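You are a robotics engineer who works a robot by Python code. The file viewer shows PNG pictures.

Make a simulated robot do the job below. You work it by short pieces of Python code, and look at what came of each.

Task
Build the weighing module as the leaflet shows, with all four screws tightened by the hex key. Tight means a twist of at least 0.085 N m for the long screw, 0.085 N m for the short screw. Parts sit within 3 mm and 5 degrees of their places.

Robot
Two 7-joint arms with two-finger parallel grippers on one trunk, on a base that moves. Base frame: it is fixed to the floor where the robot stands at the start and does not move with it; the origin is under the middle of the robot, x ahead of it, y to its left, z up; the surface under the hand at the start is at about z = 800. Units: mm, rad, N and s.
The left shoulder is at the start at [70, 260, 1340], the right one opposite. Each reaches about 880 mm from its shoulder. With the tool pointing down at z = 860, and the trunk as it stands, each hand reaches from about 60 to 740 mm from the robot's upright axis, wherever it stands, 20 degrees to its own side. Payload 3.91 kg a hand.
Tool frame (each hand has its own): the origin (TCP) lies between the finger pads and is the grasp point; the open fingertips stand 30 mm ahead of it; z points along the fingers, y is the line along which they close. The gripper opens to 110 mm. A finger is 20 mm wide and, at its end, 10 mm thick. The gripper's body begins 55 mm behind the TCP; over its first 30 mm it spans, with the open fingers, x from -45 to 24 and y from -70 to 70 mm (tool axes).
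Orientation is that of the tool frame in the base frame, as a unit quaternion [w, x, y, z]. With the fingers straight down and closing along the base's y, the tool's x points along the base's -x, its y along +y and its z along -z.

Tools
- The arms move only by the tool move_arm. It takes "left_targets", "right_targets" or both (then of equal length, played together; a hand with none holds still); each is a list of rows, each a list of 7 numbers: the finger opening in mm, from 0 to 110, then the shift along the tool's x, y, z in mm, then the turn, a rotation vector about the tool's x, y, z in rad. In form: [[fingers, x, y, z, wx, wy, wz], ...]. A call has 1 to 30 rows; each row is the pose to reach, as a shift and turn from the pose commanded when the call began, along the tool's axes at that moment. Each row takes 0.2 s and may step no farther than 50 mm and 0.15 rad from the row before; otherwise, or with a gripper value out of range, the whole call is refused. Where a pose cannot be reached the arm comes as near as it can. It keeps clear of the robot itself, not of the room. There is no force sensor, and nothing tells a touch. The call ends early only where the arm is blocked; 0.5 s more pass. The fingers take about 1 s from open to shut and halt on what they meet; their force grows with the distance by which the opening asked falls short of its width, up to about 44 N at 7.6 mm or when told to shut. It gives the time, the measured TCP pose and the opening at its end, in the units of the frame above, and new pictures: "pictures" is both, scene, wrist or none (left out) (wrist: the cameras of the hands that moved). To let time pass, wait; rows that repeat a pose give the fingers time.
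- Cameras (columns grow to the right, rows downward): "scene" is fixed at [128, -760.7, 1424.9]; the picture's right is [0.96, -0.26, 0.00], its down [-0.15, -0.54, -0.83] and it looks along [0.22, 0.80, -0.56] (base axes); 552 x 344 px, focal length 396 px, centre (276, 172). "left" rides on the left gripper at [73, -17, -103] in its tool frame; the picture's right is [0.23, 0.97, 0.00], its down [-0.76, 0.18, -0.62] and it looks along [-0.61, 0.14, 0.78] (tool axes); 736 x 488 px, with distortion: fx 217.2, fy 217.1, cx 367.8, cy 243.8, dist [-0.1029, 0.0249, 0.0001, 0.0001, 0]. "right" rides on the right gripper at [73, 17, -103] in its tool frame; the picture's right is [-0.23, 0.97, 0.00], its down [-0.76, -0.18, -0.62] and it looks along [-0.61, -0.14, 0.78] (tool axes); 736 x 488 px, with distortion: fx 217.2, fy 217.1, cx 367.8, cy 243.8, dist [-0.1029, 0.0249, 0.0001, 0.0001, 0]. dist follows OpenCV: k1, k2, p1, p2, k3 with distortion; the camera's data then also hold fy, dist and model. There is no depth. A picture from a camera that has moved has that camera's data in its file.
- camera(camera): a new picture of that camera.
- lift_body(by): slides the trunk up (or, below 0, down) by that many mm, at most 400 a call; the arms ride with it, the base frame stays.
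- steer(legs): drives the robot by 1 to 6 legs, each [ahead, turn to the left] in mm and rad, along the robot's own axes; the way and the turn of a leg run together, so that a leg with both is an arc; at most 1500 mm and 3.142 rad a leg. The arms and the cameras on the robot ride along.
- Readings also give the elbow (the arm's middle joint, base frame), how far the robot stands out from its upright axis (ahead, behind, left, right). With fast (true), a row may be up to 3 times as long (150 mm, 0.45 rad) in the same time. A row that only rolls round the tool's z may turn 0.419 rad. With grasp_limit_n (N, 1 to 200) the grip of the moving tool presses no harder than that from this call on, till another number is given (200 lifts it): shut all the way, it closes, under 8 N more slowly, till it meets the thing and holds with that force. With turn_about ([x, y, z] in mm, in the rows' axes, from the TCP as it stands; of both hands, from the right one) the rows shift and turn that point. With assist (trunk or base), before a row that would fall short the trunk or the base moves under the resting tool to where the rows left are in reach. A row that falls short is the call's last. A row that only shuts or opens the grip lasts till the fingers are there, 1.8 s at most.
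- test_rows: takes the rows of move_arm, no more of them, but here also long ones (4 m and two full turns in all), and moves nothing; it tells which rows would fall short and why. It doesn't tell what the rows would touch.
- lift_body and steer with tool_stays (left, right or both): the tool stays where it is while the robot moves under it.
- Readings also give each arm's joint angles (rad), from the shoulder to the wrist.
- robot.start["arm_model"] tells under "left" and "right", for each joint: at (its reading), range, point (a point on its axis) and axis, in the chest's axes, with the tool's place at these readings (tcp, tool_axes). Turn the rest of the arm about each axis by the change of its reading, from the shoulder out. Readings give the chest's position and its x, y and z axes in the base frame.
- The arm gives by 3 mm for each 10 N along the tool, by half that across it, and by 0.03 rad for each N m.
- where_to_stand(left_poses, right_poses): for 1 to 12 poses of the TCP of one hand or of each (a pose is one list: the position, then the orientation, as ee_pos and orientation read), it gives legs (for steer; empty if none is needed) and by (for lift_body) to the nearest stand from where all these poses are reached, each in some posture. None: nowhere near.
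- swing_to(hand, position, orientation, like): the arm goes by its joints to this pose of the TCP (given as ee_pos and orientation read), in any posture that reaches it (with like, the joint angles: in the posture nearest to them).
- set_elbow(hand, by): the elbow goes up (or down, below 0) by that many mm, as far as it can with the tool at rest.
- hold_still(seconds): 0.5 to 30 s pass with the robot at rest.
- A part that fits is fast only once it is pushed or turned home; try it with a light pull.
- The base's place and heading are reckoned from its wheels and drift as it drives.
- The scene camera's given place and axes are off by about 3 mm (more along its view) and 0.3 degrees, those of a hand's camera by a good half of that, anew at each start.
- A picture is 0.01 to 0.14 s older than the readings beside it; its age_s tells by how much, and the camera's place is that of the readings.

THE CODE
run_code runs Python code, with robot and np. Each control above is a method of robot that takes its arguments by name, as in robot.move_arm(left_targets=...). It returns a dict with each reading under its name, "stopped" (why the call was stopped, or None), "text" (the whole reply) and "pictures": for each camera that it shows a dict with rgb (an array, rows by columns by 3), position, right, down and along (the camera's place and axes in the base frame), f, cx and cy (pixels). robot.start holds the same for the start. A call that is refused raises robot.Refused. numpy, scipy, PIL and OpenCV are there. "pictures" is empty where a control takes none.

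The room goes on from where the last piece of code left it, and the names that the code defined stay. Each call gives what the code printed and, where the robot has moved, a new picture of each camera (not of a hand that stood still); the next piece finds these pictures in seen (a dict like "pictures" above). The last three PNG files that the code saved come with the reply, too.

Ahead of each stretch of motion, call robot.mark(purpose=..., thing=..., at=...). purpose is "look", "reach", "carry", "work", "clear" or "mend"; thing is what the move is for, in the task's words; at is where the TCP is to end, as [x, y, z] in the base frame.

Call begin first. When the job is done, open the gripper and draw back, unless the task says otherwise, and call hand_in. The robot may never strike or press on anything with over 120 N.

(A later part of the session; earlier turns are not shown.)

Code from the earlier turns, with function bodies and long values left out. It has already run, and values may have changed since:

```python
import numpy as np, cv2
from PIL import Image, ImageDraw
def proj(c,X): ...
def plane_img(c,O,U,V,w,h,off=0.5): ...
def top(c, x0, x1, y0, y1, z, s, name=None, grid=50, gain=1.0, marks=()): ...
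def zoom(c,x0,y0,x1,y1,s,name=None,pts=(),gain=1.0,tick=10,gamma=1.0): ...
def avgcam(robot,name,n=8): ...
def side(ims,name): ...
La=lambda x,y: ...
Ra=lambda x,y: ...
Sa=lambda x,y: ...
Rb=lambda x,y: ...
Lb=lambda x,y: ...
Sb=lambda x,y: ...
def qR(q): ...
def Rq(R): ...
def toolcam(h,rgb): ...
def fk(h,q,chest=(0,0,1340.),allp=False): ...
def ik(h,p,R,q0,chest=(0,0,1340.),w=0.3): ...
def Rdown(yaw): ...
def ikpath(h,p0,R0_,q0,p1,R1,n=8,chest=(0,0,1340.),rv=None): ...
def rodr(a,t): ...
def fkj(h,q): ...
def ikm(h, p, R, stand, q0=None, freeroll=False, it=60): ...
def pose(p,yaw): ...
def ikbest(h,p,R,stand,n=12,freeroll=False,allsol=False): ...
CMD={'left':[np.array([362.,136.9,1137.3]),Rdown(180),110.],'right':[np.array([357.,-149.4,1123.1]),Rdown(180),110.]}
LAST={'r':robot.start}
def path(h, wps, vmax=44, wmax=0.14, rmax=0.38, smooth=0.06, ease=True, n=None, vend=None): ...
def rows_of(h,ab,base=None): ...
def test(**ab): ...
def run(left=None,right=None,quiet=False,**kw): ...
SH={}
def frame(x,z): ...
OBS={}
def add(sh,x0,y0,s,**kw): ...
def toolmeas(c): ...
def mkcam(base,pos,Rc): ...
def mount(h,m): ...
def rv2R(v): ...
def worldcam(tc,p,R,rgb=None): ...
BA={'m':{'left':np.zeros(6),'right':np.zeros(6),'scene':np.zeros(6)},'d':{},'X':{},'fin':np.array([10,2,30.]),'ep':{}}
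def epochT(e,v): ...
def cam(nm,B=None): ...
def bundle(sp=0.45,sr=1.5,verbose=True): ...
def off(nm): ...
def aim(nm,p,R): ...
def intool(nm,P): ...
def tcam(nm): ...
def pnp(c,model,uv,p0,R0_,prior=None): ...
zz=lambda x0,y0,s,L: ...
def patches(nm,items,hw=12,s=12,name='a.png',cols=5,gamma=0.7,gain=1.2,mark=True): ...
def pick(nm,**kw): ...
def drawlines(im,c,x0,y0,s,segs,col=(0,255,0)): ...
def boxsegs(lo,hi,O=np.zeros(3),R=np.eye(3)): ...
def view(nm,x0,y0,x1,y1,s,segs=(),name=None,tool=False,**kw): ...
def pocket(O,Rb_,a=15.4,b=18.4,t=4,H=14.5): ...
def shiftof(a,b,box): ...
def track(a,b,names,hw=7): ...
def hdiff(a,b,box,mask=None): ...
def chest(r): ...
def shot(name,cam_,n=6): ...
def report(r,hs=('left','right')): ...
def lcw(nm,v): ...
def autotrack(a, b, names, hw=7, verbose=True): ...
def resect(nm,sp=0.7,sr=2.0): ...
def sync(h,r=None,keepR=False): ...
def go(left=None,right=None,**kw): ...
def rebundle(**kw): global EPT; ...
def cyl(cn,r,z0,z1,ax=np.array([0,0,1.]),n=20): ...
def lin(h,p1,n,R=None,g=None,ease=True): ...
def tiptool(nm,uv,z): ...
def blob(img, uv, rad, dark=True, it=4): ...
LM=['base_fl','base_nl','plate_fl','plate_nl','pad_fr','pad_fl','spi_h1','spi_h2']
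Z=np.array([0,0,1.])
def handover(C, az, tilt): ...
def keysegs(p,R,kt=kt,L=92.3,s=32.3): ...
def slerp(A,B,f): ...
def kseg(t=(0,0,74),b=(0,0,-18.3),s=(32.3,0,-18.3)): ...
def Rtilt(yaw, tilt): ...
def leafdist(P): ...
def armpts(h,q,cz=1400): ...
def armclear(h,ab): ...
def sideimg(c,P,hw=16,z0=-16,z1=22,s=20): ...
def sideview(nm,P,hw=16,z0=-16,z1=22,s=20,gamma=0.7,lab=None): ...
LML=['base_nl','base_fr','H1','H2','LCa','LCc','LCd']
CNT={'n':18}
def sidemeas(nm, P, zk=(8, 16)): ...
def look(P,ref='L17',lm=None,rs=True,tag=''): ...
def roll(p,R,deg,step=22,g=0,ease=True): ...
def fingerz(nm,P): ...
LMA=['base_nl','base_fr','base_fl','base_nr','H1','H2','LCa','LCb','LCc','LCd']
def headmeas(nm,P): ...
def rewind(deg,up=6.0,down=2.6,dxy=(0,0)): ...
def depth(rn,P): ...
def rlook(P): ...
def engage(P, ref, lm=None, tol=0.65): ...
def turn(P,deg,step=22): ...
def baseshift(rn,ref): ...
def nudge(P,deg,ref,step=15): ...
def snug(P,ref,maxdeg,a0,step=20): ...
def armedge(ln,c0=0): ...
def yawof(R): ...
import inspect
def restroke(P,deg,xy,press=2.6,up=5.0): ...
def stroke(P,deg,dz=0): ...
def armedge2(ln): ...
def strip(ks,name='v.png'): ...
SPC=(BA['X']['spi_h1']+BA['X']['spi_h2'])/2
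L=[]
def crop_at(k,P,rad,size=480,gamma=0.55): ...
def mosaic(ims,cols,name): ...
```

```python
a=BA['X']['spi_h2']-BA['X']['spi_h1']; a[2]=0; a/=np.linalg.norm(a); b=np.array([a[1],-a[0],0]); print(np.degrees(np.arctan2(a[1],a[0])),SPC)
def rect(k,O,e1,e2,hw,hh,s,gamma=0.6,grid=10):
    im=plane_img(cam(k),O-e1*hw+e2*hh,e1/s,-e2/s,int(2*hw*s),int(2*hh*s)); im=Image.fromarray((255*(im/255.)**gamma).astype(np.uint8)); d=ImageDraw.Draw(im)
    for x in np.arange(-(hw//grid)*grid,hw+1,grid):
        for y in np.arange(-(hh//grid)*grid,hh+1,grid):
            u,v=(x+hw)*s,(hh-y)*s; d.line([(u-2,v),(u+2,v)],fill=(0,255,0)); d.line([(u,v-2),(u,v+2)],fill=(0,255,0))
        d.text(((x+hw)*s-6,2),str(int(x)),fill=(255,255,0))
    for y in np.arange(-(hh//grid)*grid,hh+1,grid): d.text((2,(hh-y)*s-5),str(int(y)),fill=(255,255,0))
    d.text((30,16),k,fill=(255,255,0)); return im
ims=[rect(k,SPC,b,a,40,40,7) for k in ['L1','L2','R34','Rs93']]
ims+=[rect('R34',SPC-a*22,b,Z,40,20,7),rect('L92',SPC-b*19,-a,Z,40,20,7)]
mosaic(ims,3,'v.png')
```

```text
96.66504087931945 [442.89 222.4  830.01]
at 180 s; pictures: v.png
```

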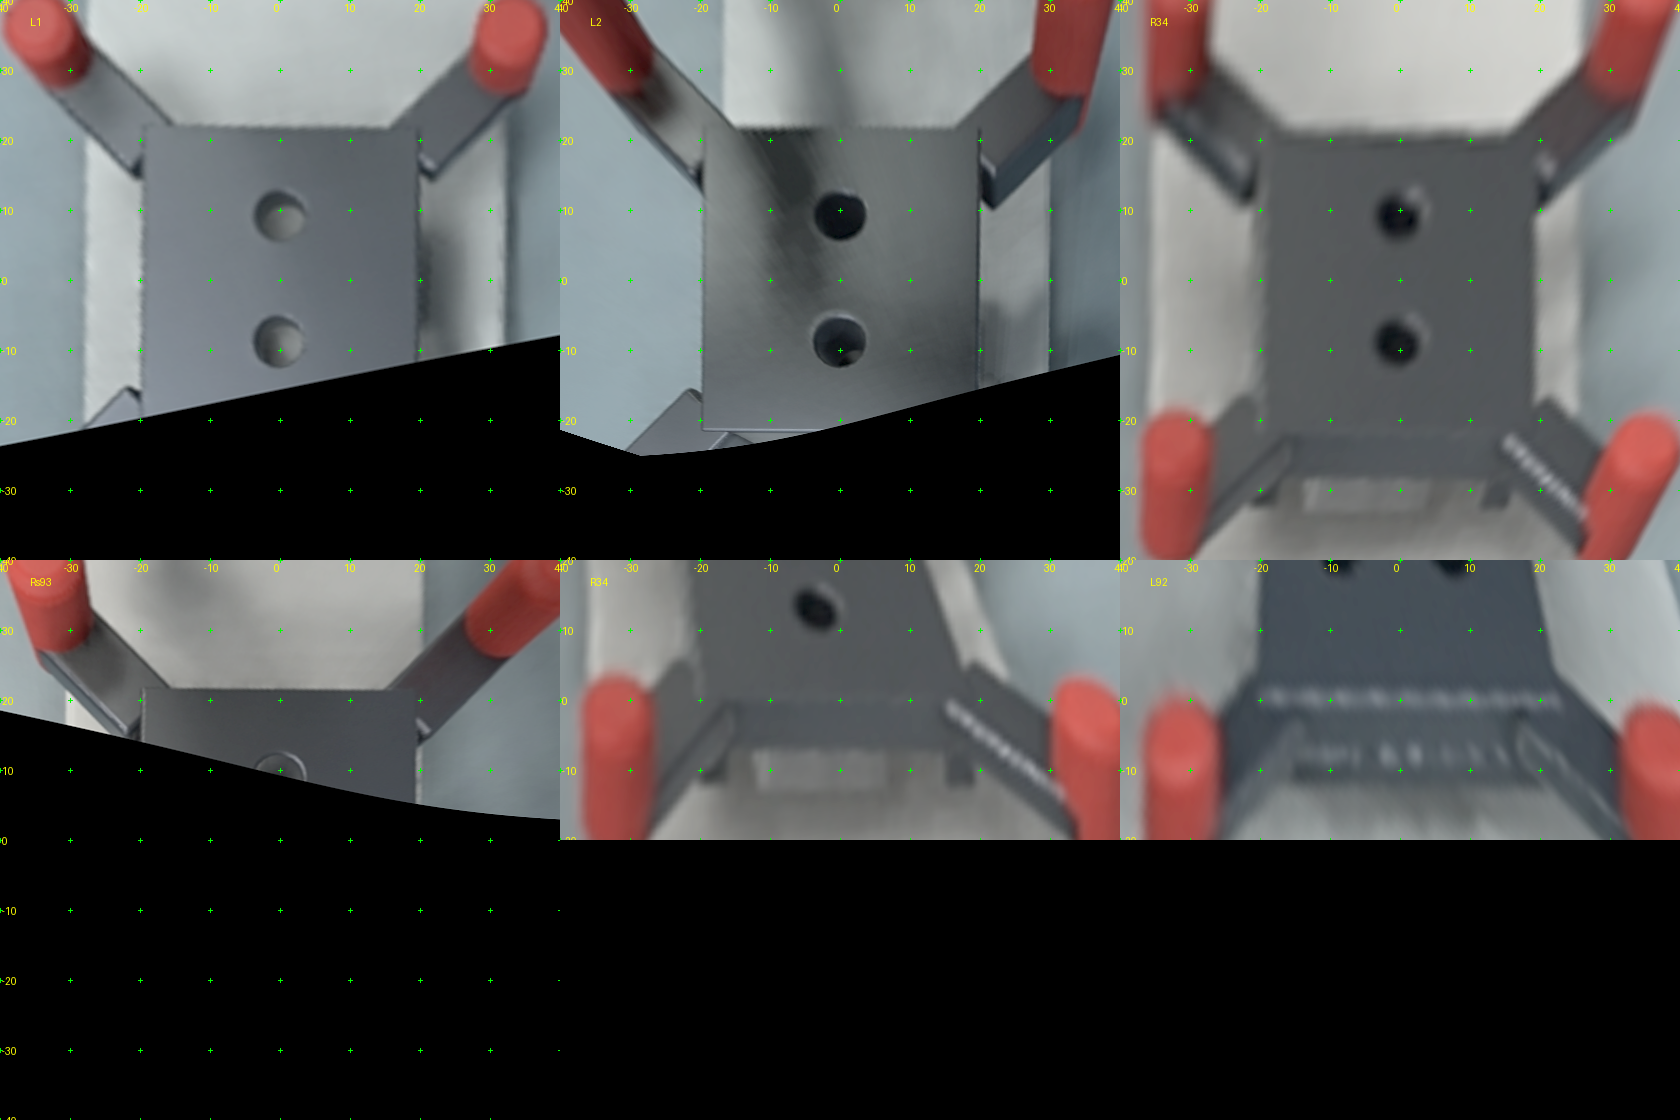

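```python
robot.mark(purpose="clear",thing="inner long screw, hex key",at=[271,291.5,945])
p,R,g=CMD['left']; rows=roll(p,R,-8,step=22); R1=rows[-1][1]
rows+=[[p+[0.3,0,3],R1,0],[p+[0.3,0,9],R1,0],[p+[0.3,0,22],R1,0]]
r=go(left=rows,quiet=True); print(r['left_gripper_width'],yawof(R1))
PL_PARK=np.array([150,430,1000.]); 
Rg=Rdown(276.7); PG=np.r_[SPC[:2],849.0]
offR=np.array([-1.5,1.5,-1])
pr,Rr,_=CMD['right']
ar=path('right',[(pr+[3,-12,28],slerp(Rr,Rg,0.3),58),(PG+[0,6,42]-offR,slerp(Rr,Rg,0.92),54),(PG+[0,0,30]-offR,Rg,54)],rmax=0.14,vmax=36)
al=path('left',[(CMD['left'][0]+[-12,15,35],Rdown(yawof(R1)+12),0),(PL_PARK,Rdown(yawof(R1)+75),0)],rmax=0.14)
print(len(ar),len(al)); print(test(left=al+[al[-1]]*max(0,len(ar)-len(al)),right=ar+[ar[-1]]*max(0,len(al)-len(ar)))['text'][:400]); print(armclear('right',ar))
```

```text
4.4 -109.0
7 11
every row is in reach
(147, array([ 1.17,  0.26, -1.83,  1.39, -1.14, -0.32,  1.72]), array([ 524.,   24., 1246.]), array([ 468.,  227., 1144.]))
at 181 s; pictures: scene, left
```

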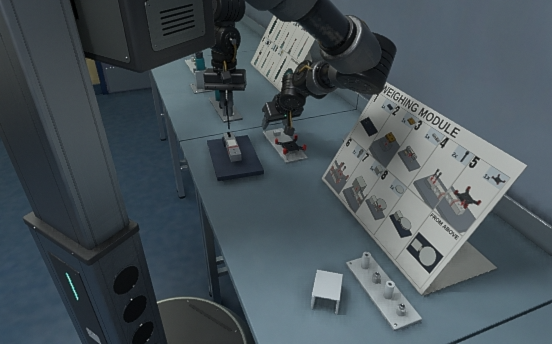

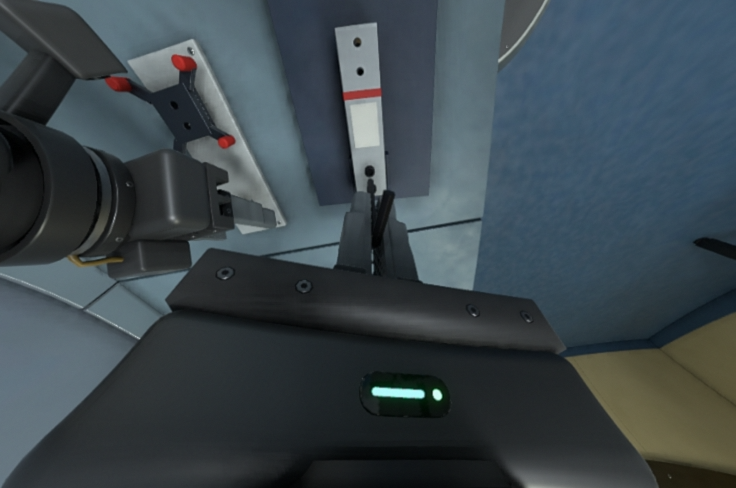

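```python
robot.mark(purpose="reach",thing="spider",at=PG.round(1).tolist())
PL_PARK=np.array([135,410,1010.])
al=path('left',[(CMD['left'][0]+[-12,15,35],Rdown(-109+12),0),(PL_PARK,Rdown(-109+60),0)],rmax=0.14)
ar=path('right',[(pr+[3,-12,28],slerp(Rr,Rg,0.3),58),(PG+[0,6,42]-offR,slerp(Rr,Rg,0.92),54),(PG+[0,0,30]-offR,Rg,54)],rmax=0.14,vmax=36,n=len(al))
r=go(left=al,right=ar)
shot('R40','right',4)
patches('R40',['spi_h1','spi_h2','pad_nr','pad_nl','pad_fl','pad_fr','plate_nr','plate_fr','base_fr','base_fl','H1','H2','LCc','LCd','base_nr'],hw=14,s=10,name='a.png')
```

```text
left t=184.2 pos [ 136.    410.53 1010.4 ] dev [1.   0.53 0.4 ] rot(mrad) [-4.5 -0.2 -2.2] grip 4.4 q [ 1.61  0.49 -2.19  2.21 -1.04 -0.32 -1.52] chest z 1400.0
right t=184.2 pos [442.04 220.45 878.2 ] dev [-2.35 -0.44 -1.8 ] rot(mrad) [ 0.2 -2.8  1.2] grip 54.7 q [ 1.07  0.28 -1.64  1.37 -1.25 -0.43  1.64] chest z 1400.0
at 184 s; pictures: scene, right, left, a.png
```

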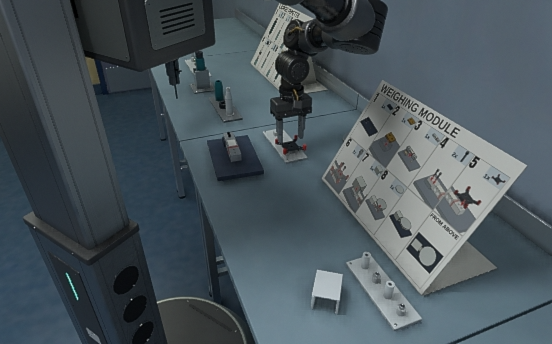

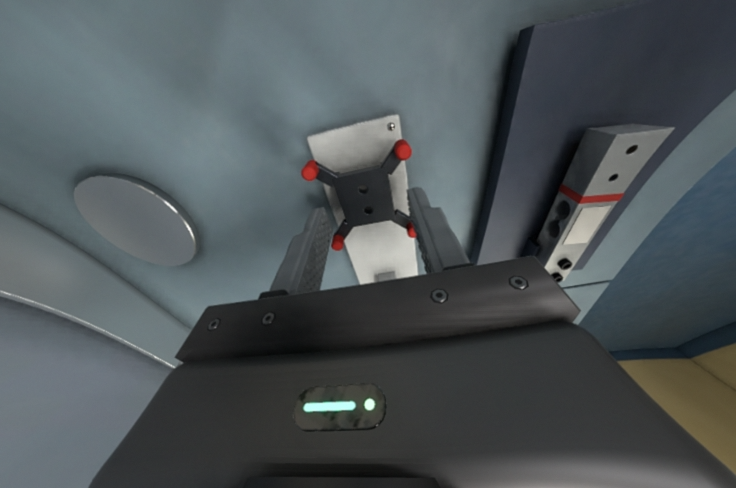

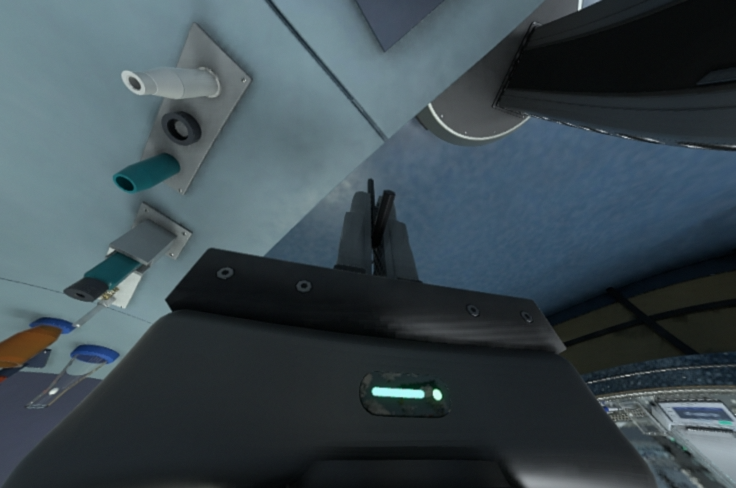

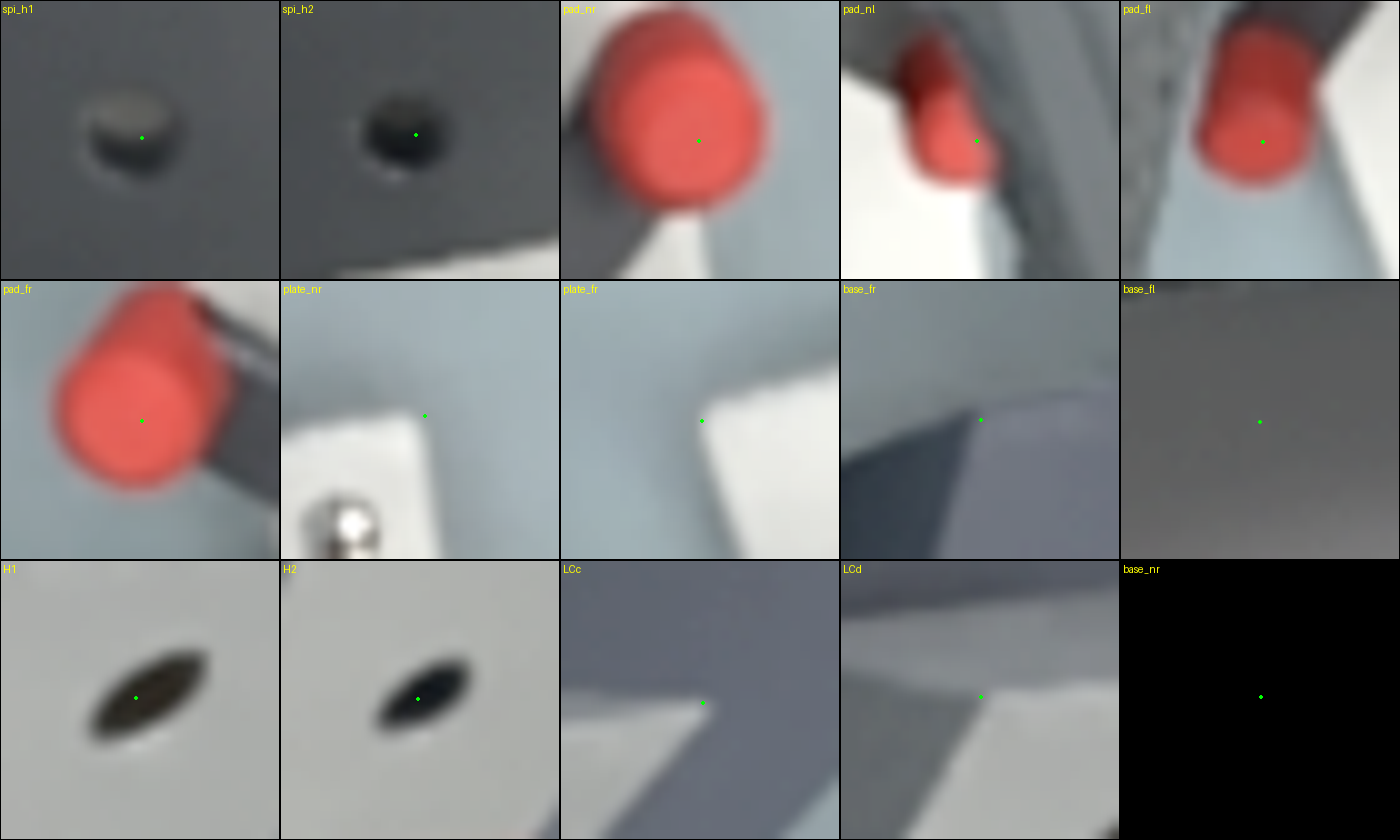

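```python
pick('R40',spi_h1=(131,134),spi_h2=(404,134),pad_nr=(690,130),pad_fl=(1255,138),pad_fr=(130,418),plate_nr=(420,410),plate_fr=(699,410),base_fr=(981,409),H1=(149,696),H2=(423,695),LCc=(716,706),LCd=(987,695))
print(LML,LM,LMA)
# the free end rose as the screws were tightened: new landmarks for the later pictures
for k in ['L88','L90','L92']:
    autotrack('L61',k,LML+['H1','H2','LCc','LCd'])
def late(s): 
    return (s[0]=='L' and s[1:].isdigit() and int(s[1:])>=58) or s=='R40'
for (s_,k) in list(OBS):
    if late(s_) and k in ('H1','H2','LCc','LCd'):
        OBS[(s_,'t'+k)]=OBS.pop((s_,k))
for k in ('H1','H2','LCc','LCd'): BA['X']['t'+k]=BA['X'][k]+[0,0,0.6]
print(sorted(set(s for s,k in OBS)))
```

```text
['base_nl', 'base_fr', 'H1', 'H2', 'LCa', 'LCc', 'LCd'] ['base_fl', 'base_nl', 'plate_fl', 'plate_nl', 'pad_fr', 'pad_fl', 'spi_h1', 'spi_h2'] ['base_nl', 'base_fr', 'base_fl', 'base_nr', 'H1', 'H2', 'LCa', 'LCb', 'LCc', 'LCd']
base_nl [-0.5 -0.2] 0.982; H1 [-0.5 -0.6] 0.981; H2 [-0.6 -0.6] 0.99; LCa [ 1.5 -9.4] 0.697; LCc [-0.9 -0.6] 0.99; LCd [-0.3 -0.2] 0.989; H1 [-0.5 -0.6] 0.981; H2 [-0.6 -0.6] 0.99; LCc [-0.9 -0.6] 0.99; LCd [-0.3 -0.2] 0.989; 
base_nl [-0.9 -0.8] 0.991; H1 [-1.6 -2.5] 0.978; H2 [-1.4 -2.2] 0.995; LCa fail; LCc [-1.6 -3. ] 0.986; LCd [-1.6 -2.7] 0.992; H1 [-1.6 -2.5] 0.978; H2 [-1.4 -2.2] 0.995; LCc [-1.6 -3. ] 0.986; LCd [-1.6 -2.7] 0.992; 
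base_nl [-0.8 -0.3] 0.99; H1 [-1.  -1.4] 0.98; H2 [-1.  -1.3] 0.986; LCa fail; LCc [-1.2 -1.7] 0.987; LCd [-0.8 -1.5] 0.994; H1 [-1.  -1.4] 0.98; H2 [-1.  -1.3] 0.986; LCc [-1.2 -1.7] 0.987; LCd [-0.8 -1.5] 0.994; 
['L0', 'L1', 'L10', 'L11', 'L12', 'L13', 'L17', 'L19', 'L2', 'L20', 'L21', 'L22', 'L23', 'L26', 'L27', 'L30', 'L31', 'L34', 'L35', 'L4', 'L5', 'L61', 'L62', 'L64', 'L68', 'L69', 'L70', 'L73', 'L75', 'L76', 'L78', 'L88', 'L90', 'L92', 'R0', 'R1', 'R10', 'R13', 'R20', 'R28', 'R29', 'R3', 'R33', 'R36', 'R4', 'R40', 'R5', 'R7', 'R8', 'S0']
at 184 s; pictures: none, as the robot has not moved
```

```python
import time; t0=time.time()
for k in [('L88','LCa'),('L90','LCa'),('L92','LCa')]: OBS.pop(k,None)
X=rebundle(verbose=False); print(time.time()-t0)
for k in ['tH1','tH2','tLCc','tLCd','LCa','LCb','H3','H4','spi_h1','spi_h2','pad_nr','pad_nl','pad_fl','pad_fr','base_nl','base_fr']: print(k,X[k].round(2))
print(BA['d']['R40'],off('R40')); 
SPC=(X['spi_h1']+X['spi_h2'])/2; print(intool('R40',SPC),[intool('R40',X[k]).round(2) for k in ('spi_h1','spi_h2','pad_nr','pad_fr','pad_nl','pad_fl')])
a=(X['pad_nl']+X['pad_fl']-X['pad_nr']-X['pad_fr']); b=(X['pad_fl']+X['pad_fr']-X['pad_nr']-X['pad_nl']); print(np.degrees(np.arctan2(a[1],a[0])),np.degrees(np.arctan2(b[1],b[0]))+90)
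a=X['H4']+X['H3']-X['tH1']-X['tH2']; print(np.degrees(np.arctan2(a[1],a[0])))
```

```text
24.21699571609497
tH1 [271.65 194.68 845.87]
tH2 [271.76 212.64 845.77]
tLCc [256.48 184.74 845.44]
tLCd [286.5  184.56 845.71]
LCa [256.68 318.46 845.77]
LCb [286.8  318.6  845.91]
H3 [271.81 291.95 846.  ]
H4 [271.62 309.81 845.96]
spi_h1 [443.97 213.7  830.02]
spi_h2 [441.88 231.57 830.01]
pad_nr [414.82 187.61 838.34]
pad_nl [407.76 250.62 838.97]
pad_fl [470.96 257.68 838.52]
pad_fr [478.08 194.59 838.11]
base_nl [206.81 337.99 817.43]
base_fr [337.79 129.29 817.92]
[-0.52  0.35 -0.26  0.49 -0.23  1.23] (array([-2.8 , -0.19, -1.16]), array([ 0., -0.,  0.]))
[-1.48 -1.47 48.83] [array([ 7.51, -1.44, 48.81]), array([-10.48,  -1.5 ,  48.84]), array([29.92, 30.59, 40.38]), array([ 30.55, -33.05,  40.79]), array([-33.47,  30.07,  39.82]), array([-32.93, -33.52,  40.45])]
96.41793559463663 96.33538642454185
89.99110313622971
at 184 s; pictures: none, as the robot has not moved
```

```python
Rg=Rdown(276.4); PG=np.r_[SPC[:2],849.0]
p,R=aim('R40',PG,Rg)
r=go(right=path('right',[(p+[0,0,12],R,52),(p,R,50)],vmax=14,rmax=0.14))
shot('R41','right',4); autotrack('R40','R41',['spi_h1','spi_h2','pad_nr','pad_fr','plate_nr','plate_fr','base_fr','tH1','tH2','tLCd']); resect('R41'); print(intool('R41',SPC))
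```

```text
right t=185.2 pos [444.07 222.66 848.9 ] dev [-1.66 -0.17 -1.26] rot(mrad) [ 4.3 -2.6  0.8] grip 50.6 q [ 1.03  0.25 -1.66  1.26 -1.18 -0.43  1.56] chest z 1399.9
spi_h1 [-0.9 -1.4] 0.823; spi_h2 [-0.4 -0.7] 0.952; pad_nr [-0.3 -0.6] 0.971; pad_fr [-0.2 -0.8] 0.932; plate_nr [ 0.3 -0.6] 0.994; plate_fr [ 0.3 -0.8] 0.998; tH1 [ 0.2 -0.2] 0.994; tH2 [ 0.1 -0.2] 0.993; tLCd [-0.9  0.6] 0.987; 
R41 n 8 rms 0.33 d [-0.11  0.28  0.33 -0.17 -1.98  1.25] off [-1.65  0.75  0.04] [ 1.9 -4.3  1. ]
[ 0.82  1.28 20.19]
at 185 s; pictures: scene, right
```

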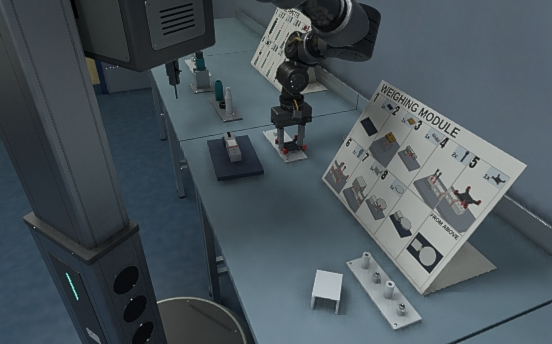

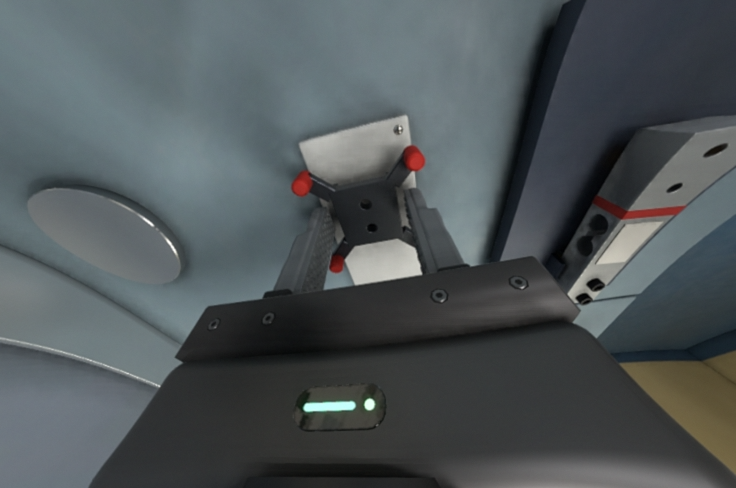

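```python
p,R,g=CMD['right']; p1=p+R@np.array([0.4,1.0,0.8])
r=go(right=[[p1,R,45],[p1,R,0]],grasp_limit_n=25)
shot('R42','right',4); autotrack('R41','R42',['plate_nr','plate_fr','tH1','tH2','tLCd']); resect('R42')
patches('R42',['spi_h1','spi_h2','pad_nr','pad_fr','pad_fl'],hw=14,s=10,name='a.png')
```

```text
right t=186.2 pos [442.47 222.96 849.4 ] dev [-2.3   0.64  0.03] rot(mrad) [ 4.3 -2.6  0.8] grip 39.7 q [ 1.02  0.25 -1.66  1.27 -1.18 -0.43  1.56] chest z 1399.9
plate_nr [0.5 0.5] 0.993; plate_fr [ 0.4 -0.2] 0.997; tH1 [-0.5  0.8] 0.995; tH2 [-0.3  0.6] 0.991; tLCd [-1.7  1.8] 0.99; 
R42 n 5 rms 0.47 d [ 0.14 -0.2   0.13 -0.33 -0.68  1.32] off [-1.79  0.15  0.1 ] [ 1.9 -4.3  1.3]
at 186 s; pictures: scene, right, a.png
```

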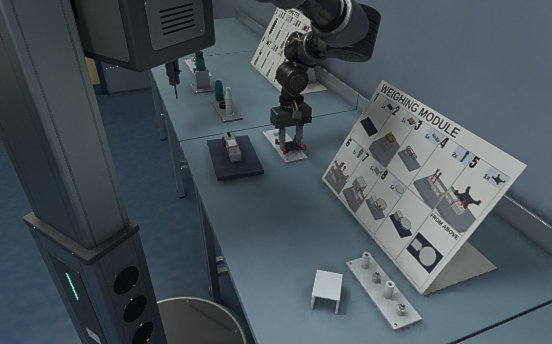

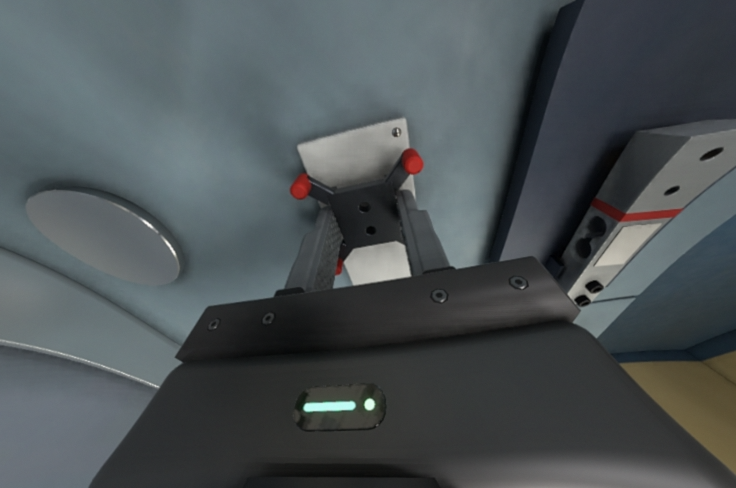

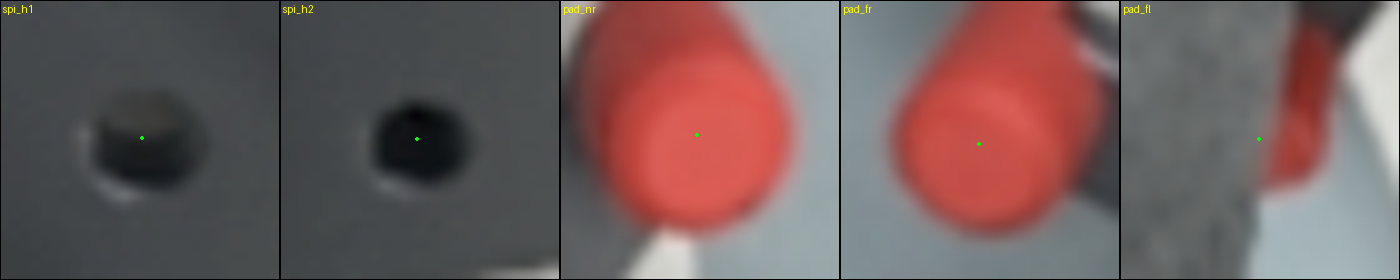

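```python
TC=(X['tH1']+X['tH2'])/2
sp_t=intool('R42',SPC); print(sp_t)
Rt=Rdown(269.9); PT=np.r_[TC[:2],845.8+7]-Rt@sp_t
robot.mark(purpose="carry",thing="spider",at=PT.round(1).tolist())
p,R,g=CMD['right']; pt,Rt_=aim('R42',PT,Rt)
ab=path('right',[(p+[0,0,30],R,0),(p+[-20,-2,48],slerp(R,Rt_,0.15),0),(pt+[18,2,26],slerp(R,Rt_,0.9),0),(pt+[0,0,20],Rt_,0),(pt+[0,0,9.5],Rt_,0)],vmax=30,rmax=0.14,smooth=0.04)
print(np.round([a[0] for a in ab],1))
r=go(right=ab)
shot('R43','right',4)
patches('R43',['tH1','tH2','tLCc','tLCd','base_fr','base_nr','plate_nr','plate_fr','base_fl','base_nl'],hw=14,s=10,name='a.png')
view('R43',270,110,470,290,5,name='v.png',gamma=0.6)
```

```text
[-0.17  0.07 19.44]
[[444.7 222.3 864.1]
 [433.9 221.2 888.7]
 [407.8 218.4 897.4]
 [378.4 215.1 897.6]
 [349.  211.8 897.8]
 [319.6 208.5 898. ]
 [290.4 205.2 896.7]
 [276.1 203.6 888.7]
 [273.6 203.3 881.6]]
right t=188.4 pos [272.81 203.   882.9 ] dev [-0.76 -0.34  1.25] rot(mrad) [ 0.5  5.6 -0.1] grip 39.6 q [ 1.12  0.03 -1.96  1.69 -1.22 -0.49  2.38] chest z 1401.3
at 188 s; pictures: scene, right, a.png, v.png
```

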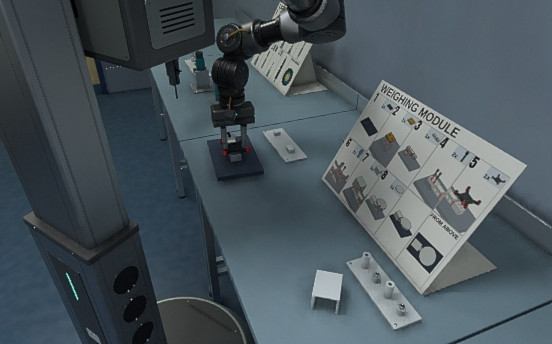

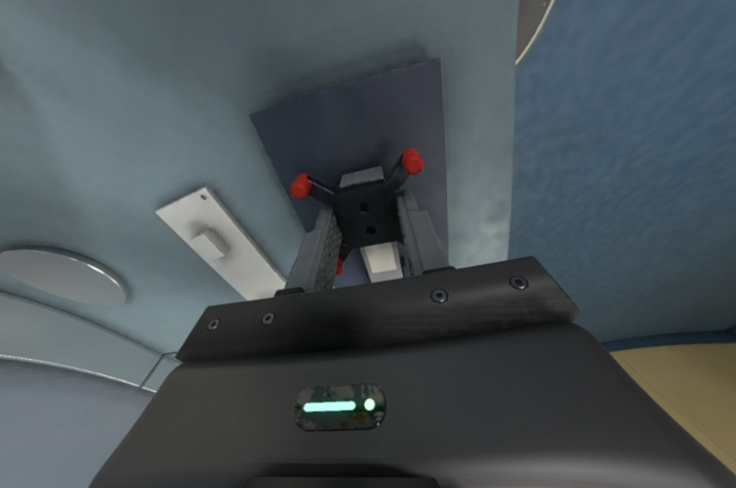

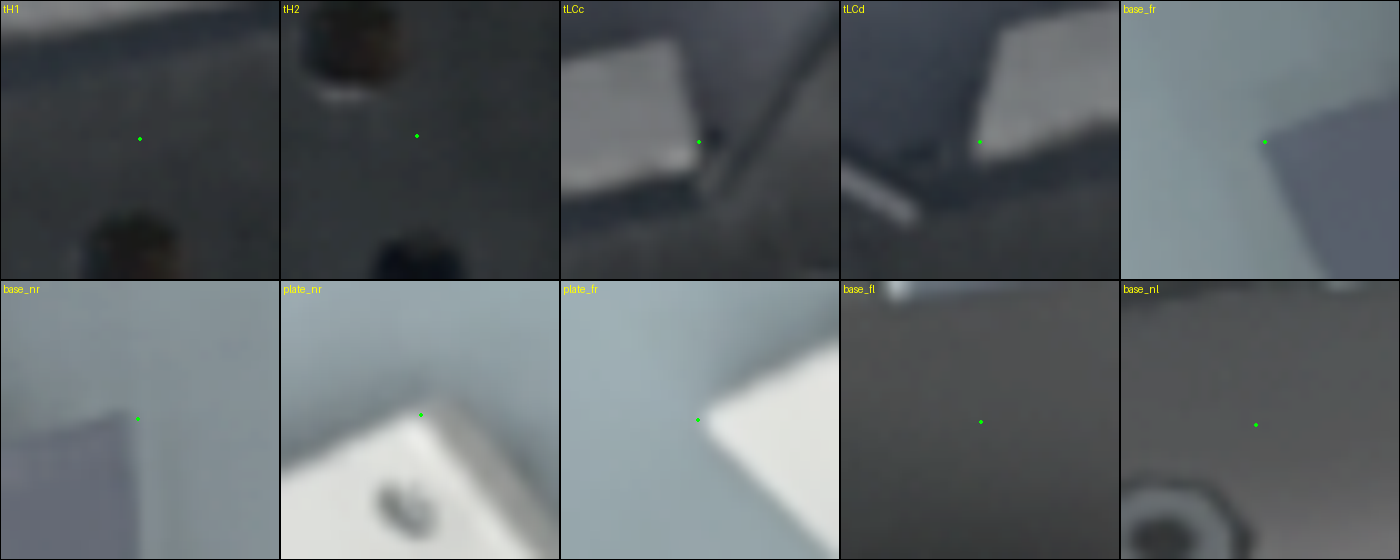

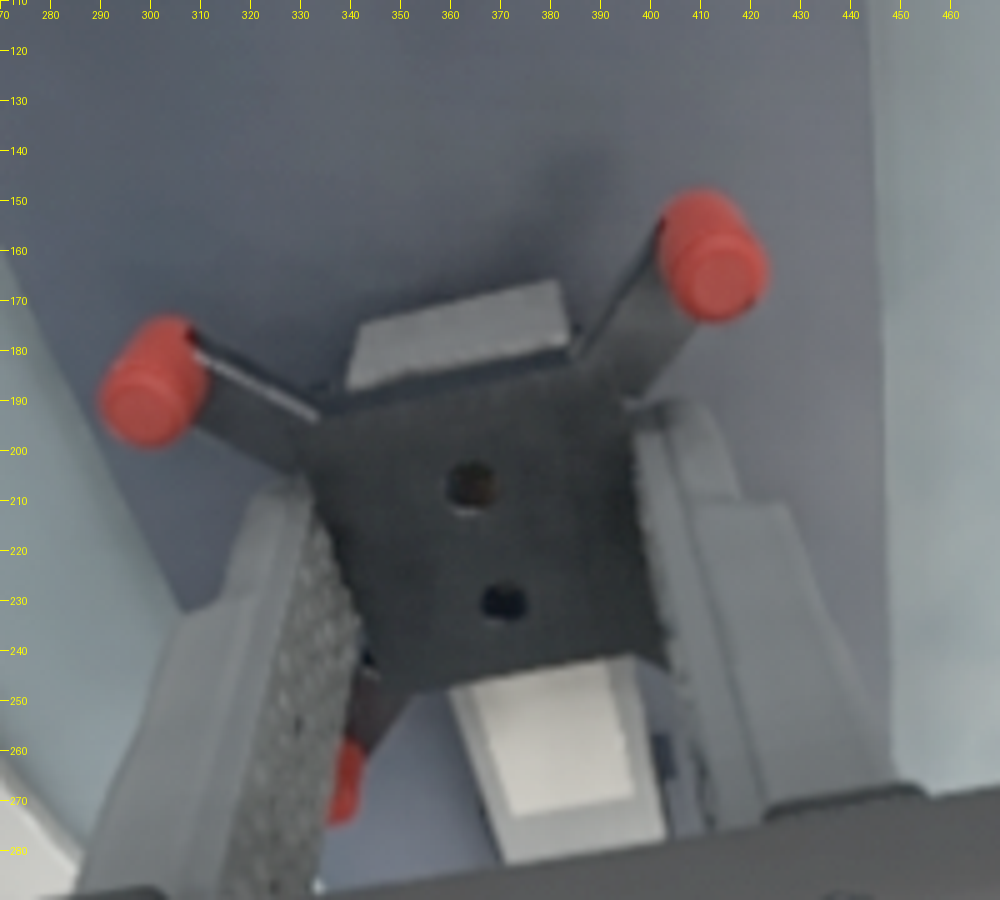

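```python
pick('R43',tLCc=(698,143),tLCd=(974,145),base_fr=(1262,139),base_nr=(127,414),plate_nr=(420,406),plate_fr=(699,420))
resect('R43')
c=cam('R43'); spw=c['tp']+c['tR']@sp_t; print('spider centre',spw,'target',TC,'yaw',yawof(c['tR']))
O=np.r_[TC[:2],845.8]; ex=np.array([1.,0,0]); ey=np.array([0,1.,0])
im1=rect('R43',O+[0,35,0],ex,ey,30,65,8,gamma=0.5,grid=5)
im2=rect('R43',np.r_[TC[:2],spw[2]],ex,ey,30,30,12,gamma=0.4,grid=5)
im3=rect('R43',np.r_[TC[0],184.65,840],ex,Z,30,20,12,gamma=0.5,grid=5)
o=Image.new('RGB',(480+720,1200)); o.paste(im1,(0,0)); o.paste(im2,(480,0)); o.paste(im3,(480,720)); o.save('v.png')
```

```text
R43 n 6 rms 0.36 d [-0.32  0.11  0.18  0.48 -0.84 -0.43] off [-1.67 -0.14  1.53] [ 0.4  3.8 -1.1]
spider centre [271.67 203.34 863.74] target [271.7  203.66 845.82] yaw -90.23776450098788
at 188 s; pictures: v.png
```

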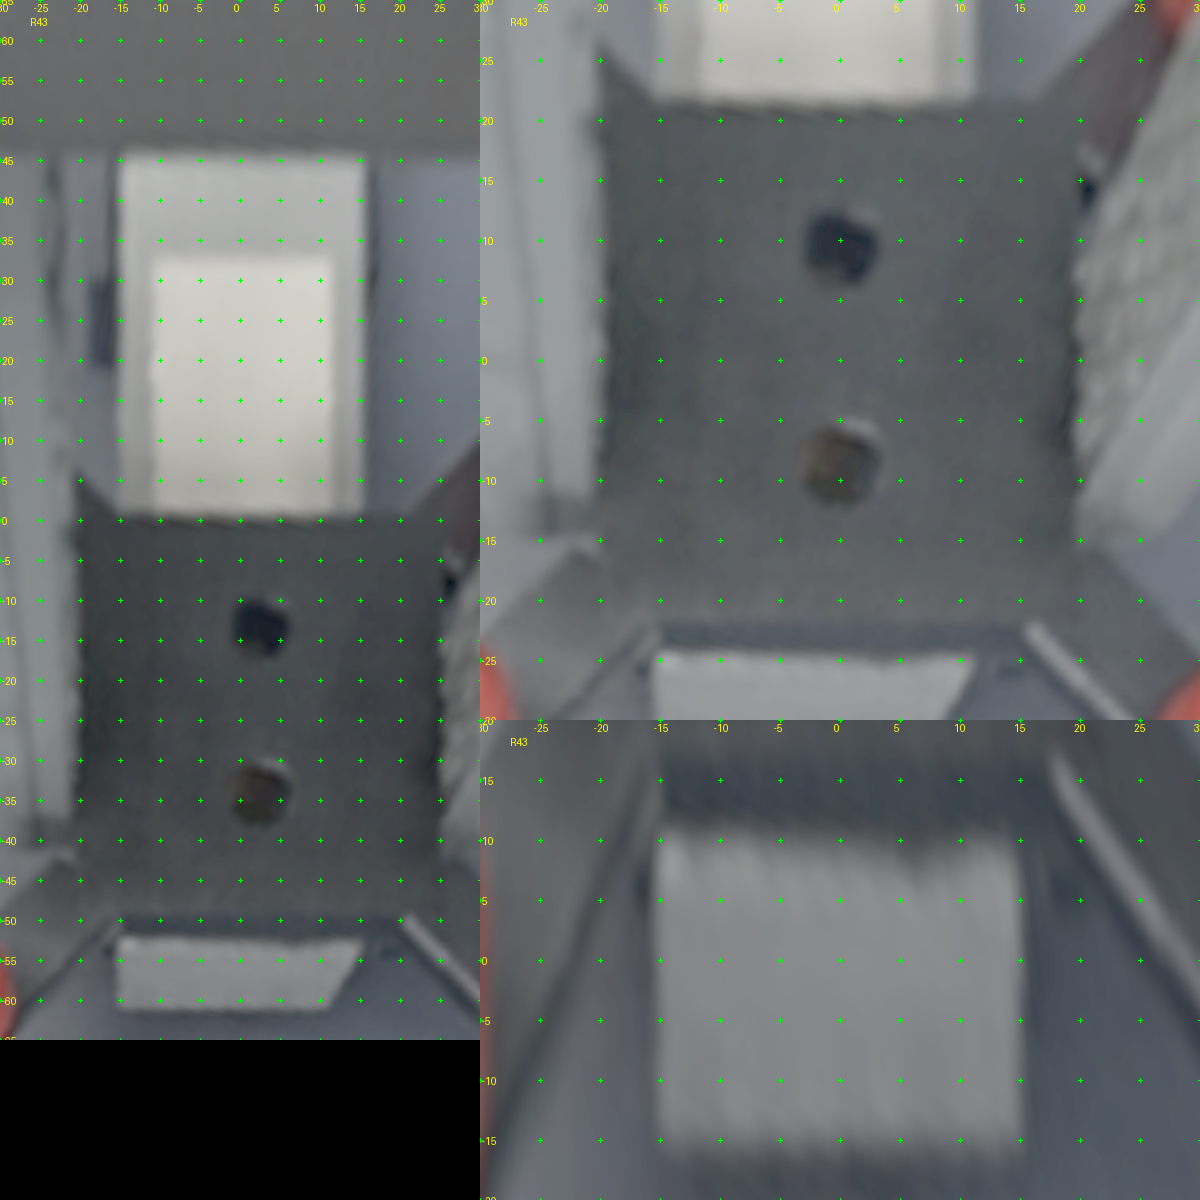

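```python
p,R,g=CMD['right']; d=np.array([0.05,0.1,-10.0])
r=go(right=[[p+d*f,R,0] for f in (0.35,0.65,0.88,1.0)])
def rmeas(nm,ref,names):
    shot(nm,'right',4); autotrack(ref,nm,names,verbose=False); resect(nm); c=cam(nm); return c
c=rmeas('R44','R43',['base_fr','base_nr','plate_nr','plate_fr']); spw=c['tp']+c['tR']@sp_t; print('spider centre',spw,'target',TC,'yaw',yawof(c['tR']))
im1=rect('R44',O+[0,35,0],ex,ey,30,65,8,gamma=0.5,grid=5)
im2=rect('R44',np.r_[TC[:2],spw[2]],ex,ey,30,30,12,gamma=0.4,grid=5)
im3=rect('R44',np.r_[TC[0],184.65,840],ex,Z,30,20,12,gamma=0.5,grid=5)
o=Image.new('RGB',(480+720,1200)); o.paste(im1,(0,0)); o.paste(im2,(480,0)); o.paste(im3,(480,720)); o.save('v.png')
print(shiftof('R43','R44',(355,200,380,238)))
```

```text
right t=189.4 pos [272.01 205.3  873.6 ] dev [-1.6   1.86  1.95] rot(mrad) [ 1.9  1.4 -1.5] grip 39.6 q [ 1.1   0.02 -1.96  1.65 -1.2  -0.5   2.35] chest z 1401.1
R44 n 4 rms 0.24 d [-0.16  0.17 -0.36  0.21  1.11 -0.01] off [-1.53  1.51  2.44] [ 1.8  1.9 -1.1]
spider centre [271.89 205.12 854.64] target [271.7  203.66 845.82] yaw -90.2384401701024
(array([ 0.09, -0.09], dtype=float32), 0.965780864310393)
at 189 s; pictures: scene, right, v.png
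```

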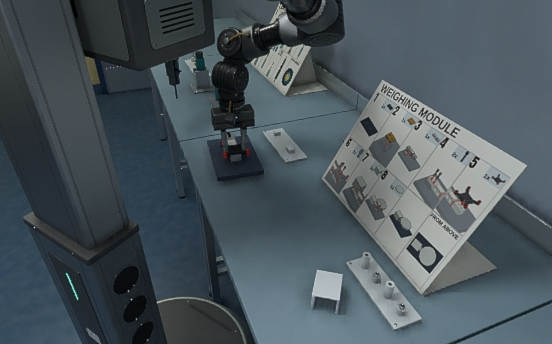

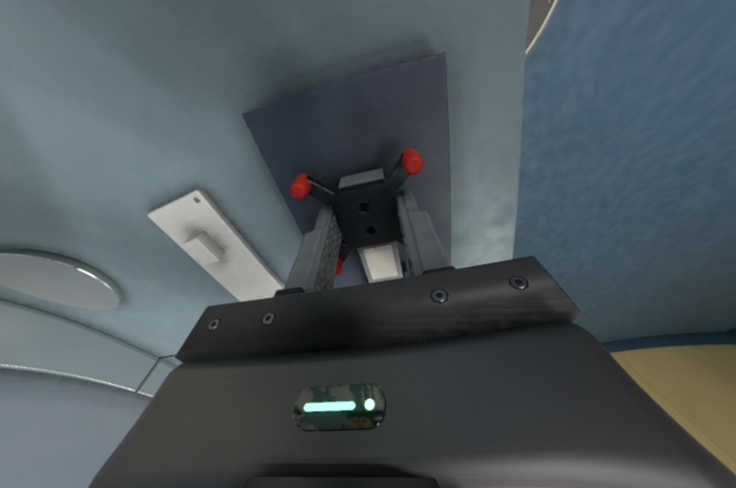

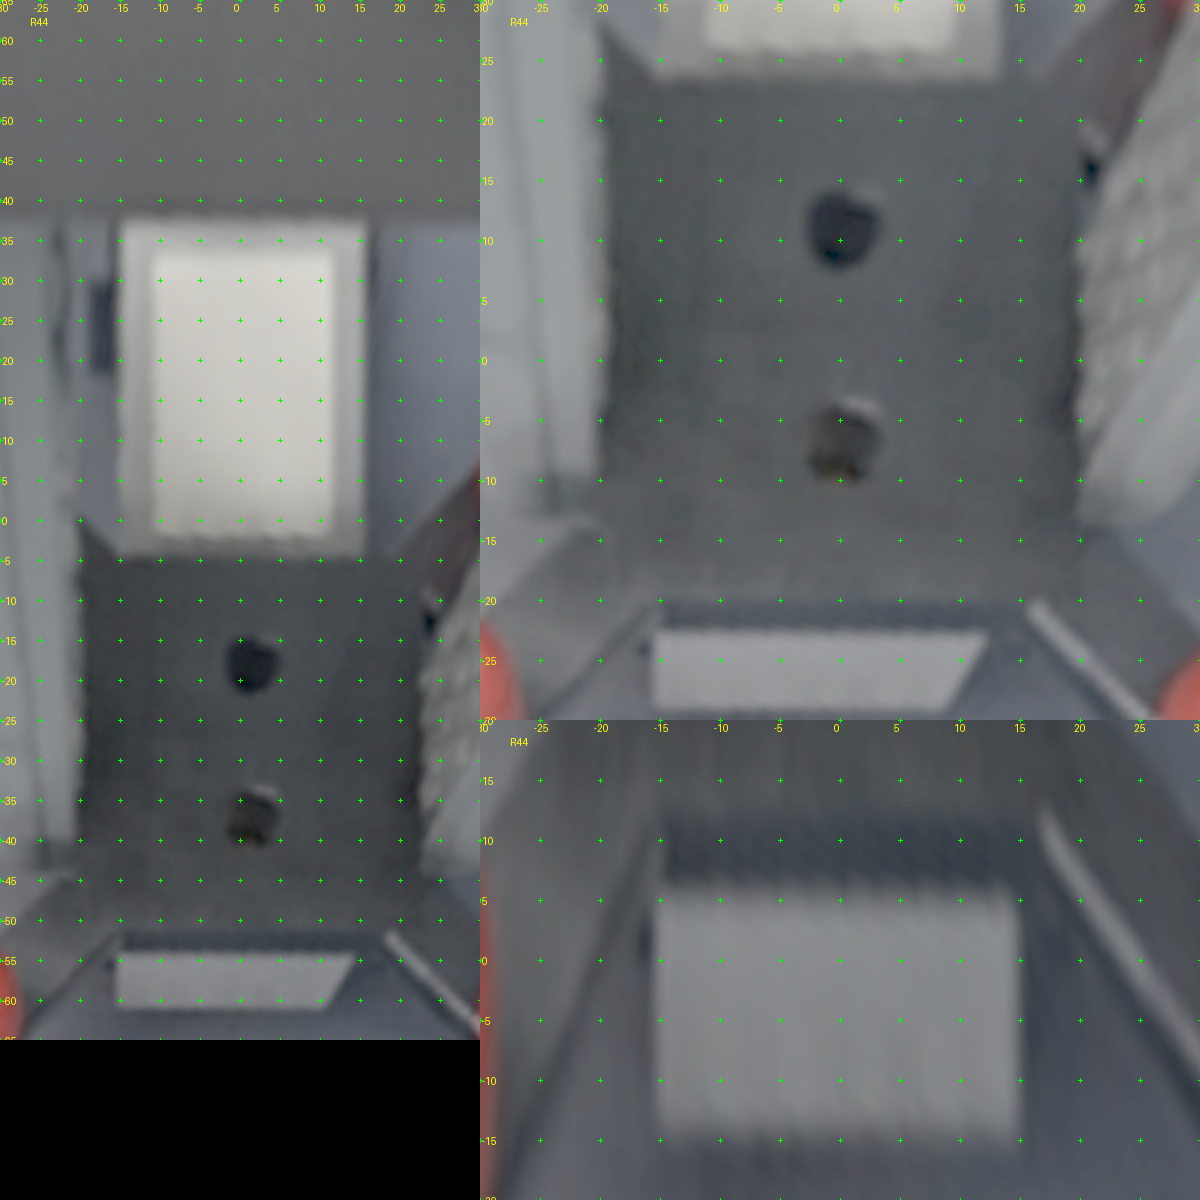

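```python
p,R,g=CMD['right']
r=go(right=[[p+[-0.1,-1.6,-0.4],R,0],[p+[-0.1,-1.7,-1.6],R,0]])
c=rmeas('R45','R43',['base_fr','base_nr','plate_nr','plate_fr']); spw=c['tp']+c['tR']@sp_t; print('spider centre',spw,'target',TC,'yaw',yawof(c['tR']))
print(shiftof('R43','R45',(355,200,380,238)))
```

```text
right t=189.9 pos [271.81 205.1  873.5 ] dev [-1.7   3.36  3.45] rot(mrad) [ 3.3 -5.7 -0.1] grip 39.6 q [ 1.1   0.02 -1.97  1.66 -1.21 -0.5   2.36] chest z 1401.5
R45 n 4 rms 0.23 d [-0.4   0.34  0.23  0.09  0.58 -0.29] off [-1.73  3.04  3.67] [ 2.7 -5.1 -0.3]
spider centre [271.73 204.96 854.28] target [271.7  203.66 845.82] yaw -90.18848504092512
(array([ 0.05, -0.08], dtype=float32), 0.9620027120966664)
at 190 s; pictures: scene
```

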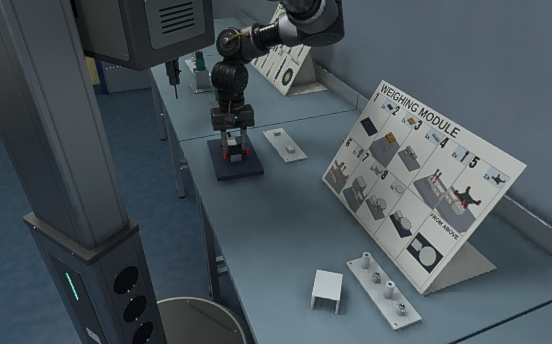

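```python
p,R,g=CMD['right']; print(p)
p1=np.array([p[0],203.0,p[2]+3.3])
r=go(right=[[p1,R,0]])
c=rmeas('R46','R43',['base_fr','base_nr','plate_nr','plate_fr']); spw=c['tp']+c['tR']@sp_t; print('spider centre',spw,'target',TC,'yaw',yawof(c['tR']))
print(shiftof('R43','R46',(355,200,380,238)))
```

```text
[273.51 201.74 870.05]
right t=190.3 pos [271.71 205.1  873.5 ] dev [-1.8   2.1   0.15] rot(mrad) [ 1.9 -4.3  2.7] grip 39.6 q [ 1.1   0.02 -1.97  1.66 -1.21 -0.5   2.36] chest z 1401.4
R46 n 4 rms 0.22 d [-0.19  0.39  0.28  0.15  0.09 -1.55] off [-1.65  1.79  0.42] [ 1.8 -4.3  0.2]
spider centre [271.79 204.96 854.33] target [271.7  203.66 845.82] yaw -90.16460639296885
(array([ 0.05, -0.11], dtype=float32), 0.9602256129993433)
at 190 s; pictures: scene
```

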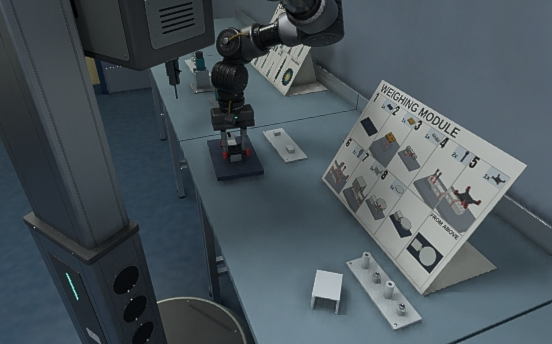

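```python
p,R,g=CMD['right']
r=go(right=[[p+[0,-1.2,1.0],R,0]])
c=rmeas('R47','R43',['base_fr','base_nr','plate_nr','plate_fr']); spw=c['tp']+c['tR']@sp_t; print('spider centre',spw,'target',TC,'yaw',yawof(c['tR']))
print(shiftof('R43','R47',(355,200,380,238)))
```

```text
right t=190.9 pos [271.91 203.1  873.7 ] dev [-1.61  1.3  -0.65] rot(mrad) [ 1.9  1.4 -0.1] grip 39.6 q [ 1.1   0.03 -1.96  1.66 -1.21 -0.5   2.36] chest z 1401.4
R47 n 4 rms 0.26 d [-0.54 -0.07  0.53 -0.23  0.42 -0.37] off [-2.01  1.7   0.28] [ 1.3  1.3 -1.8]
spider centre [271.33 203.66 855.18] target [271.7  203.66 845.82] yaw -90.27781489165751
(array([ 0.11, -0.01], dtype=float32), 0.9619252691842134)
at 191 s; pictures: scene
```

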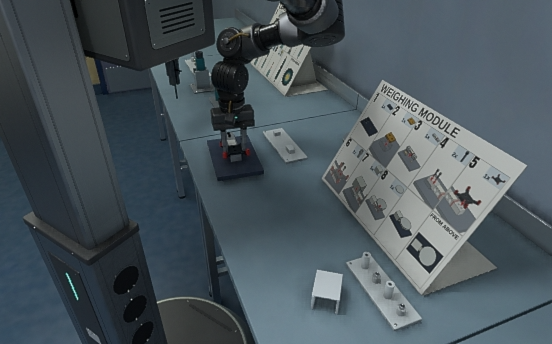

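```python
p,R,g=CMD['right']; p1=p+[0,0.2,-1.0]
r=go(right=[[p1,R,0],[p1,R,50]])
c=rmeas('R48','R43',['base_fr','base_nr','plate_nr','plate_fr'])
sh=shiftof('R43','R48',(355,200,380,238)); print(sh, c['tp']+c['tR']@sp_t)
im2=rect('R48',np.r_[TC[:2],854.2],ex,ey,36,36,12,gamma=0.4,grid=3); im2.save('v.png')
```

```text
right t=191.8 pos [271.51 203.7  872.6 ] dev [-2.01  1.7  -0.75] rot(mrad) [ 0.5 -0.  -0.1] grip 49.7 q [ 1.11  0.02 -1.98  1.66 -1.19 -0.49  2.37] chest z 1399.3
R48 n 4 rms 0.26 d [-0.19  0.35  0.15  0.11  0.55 -1.03] off [-1.75  1.97 -0.02] [-0.4  0.4 -1.3]
(array([0.14, 0.12], dtype=float32), 0.8707727600671766) [271.6  204.1  853.88]
at 192 s; pictures: scene, right, v.png
```

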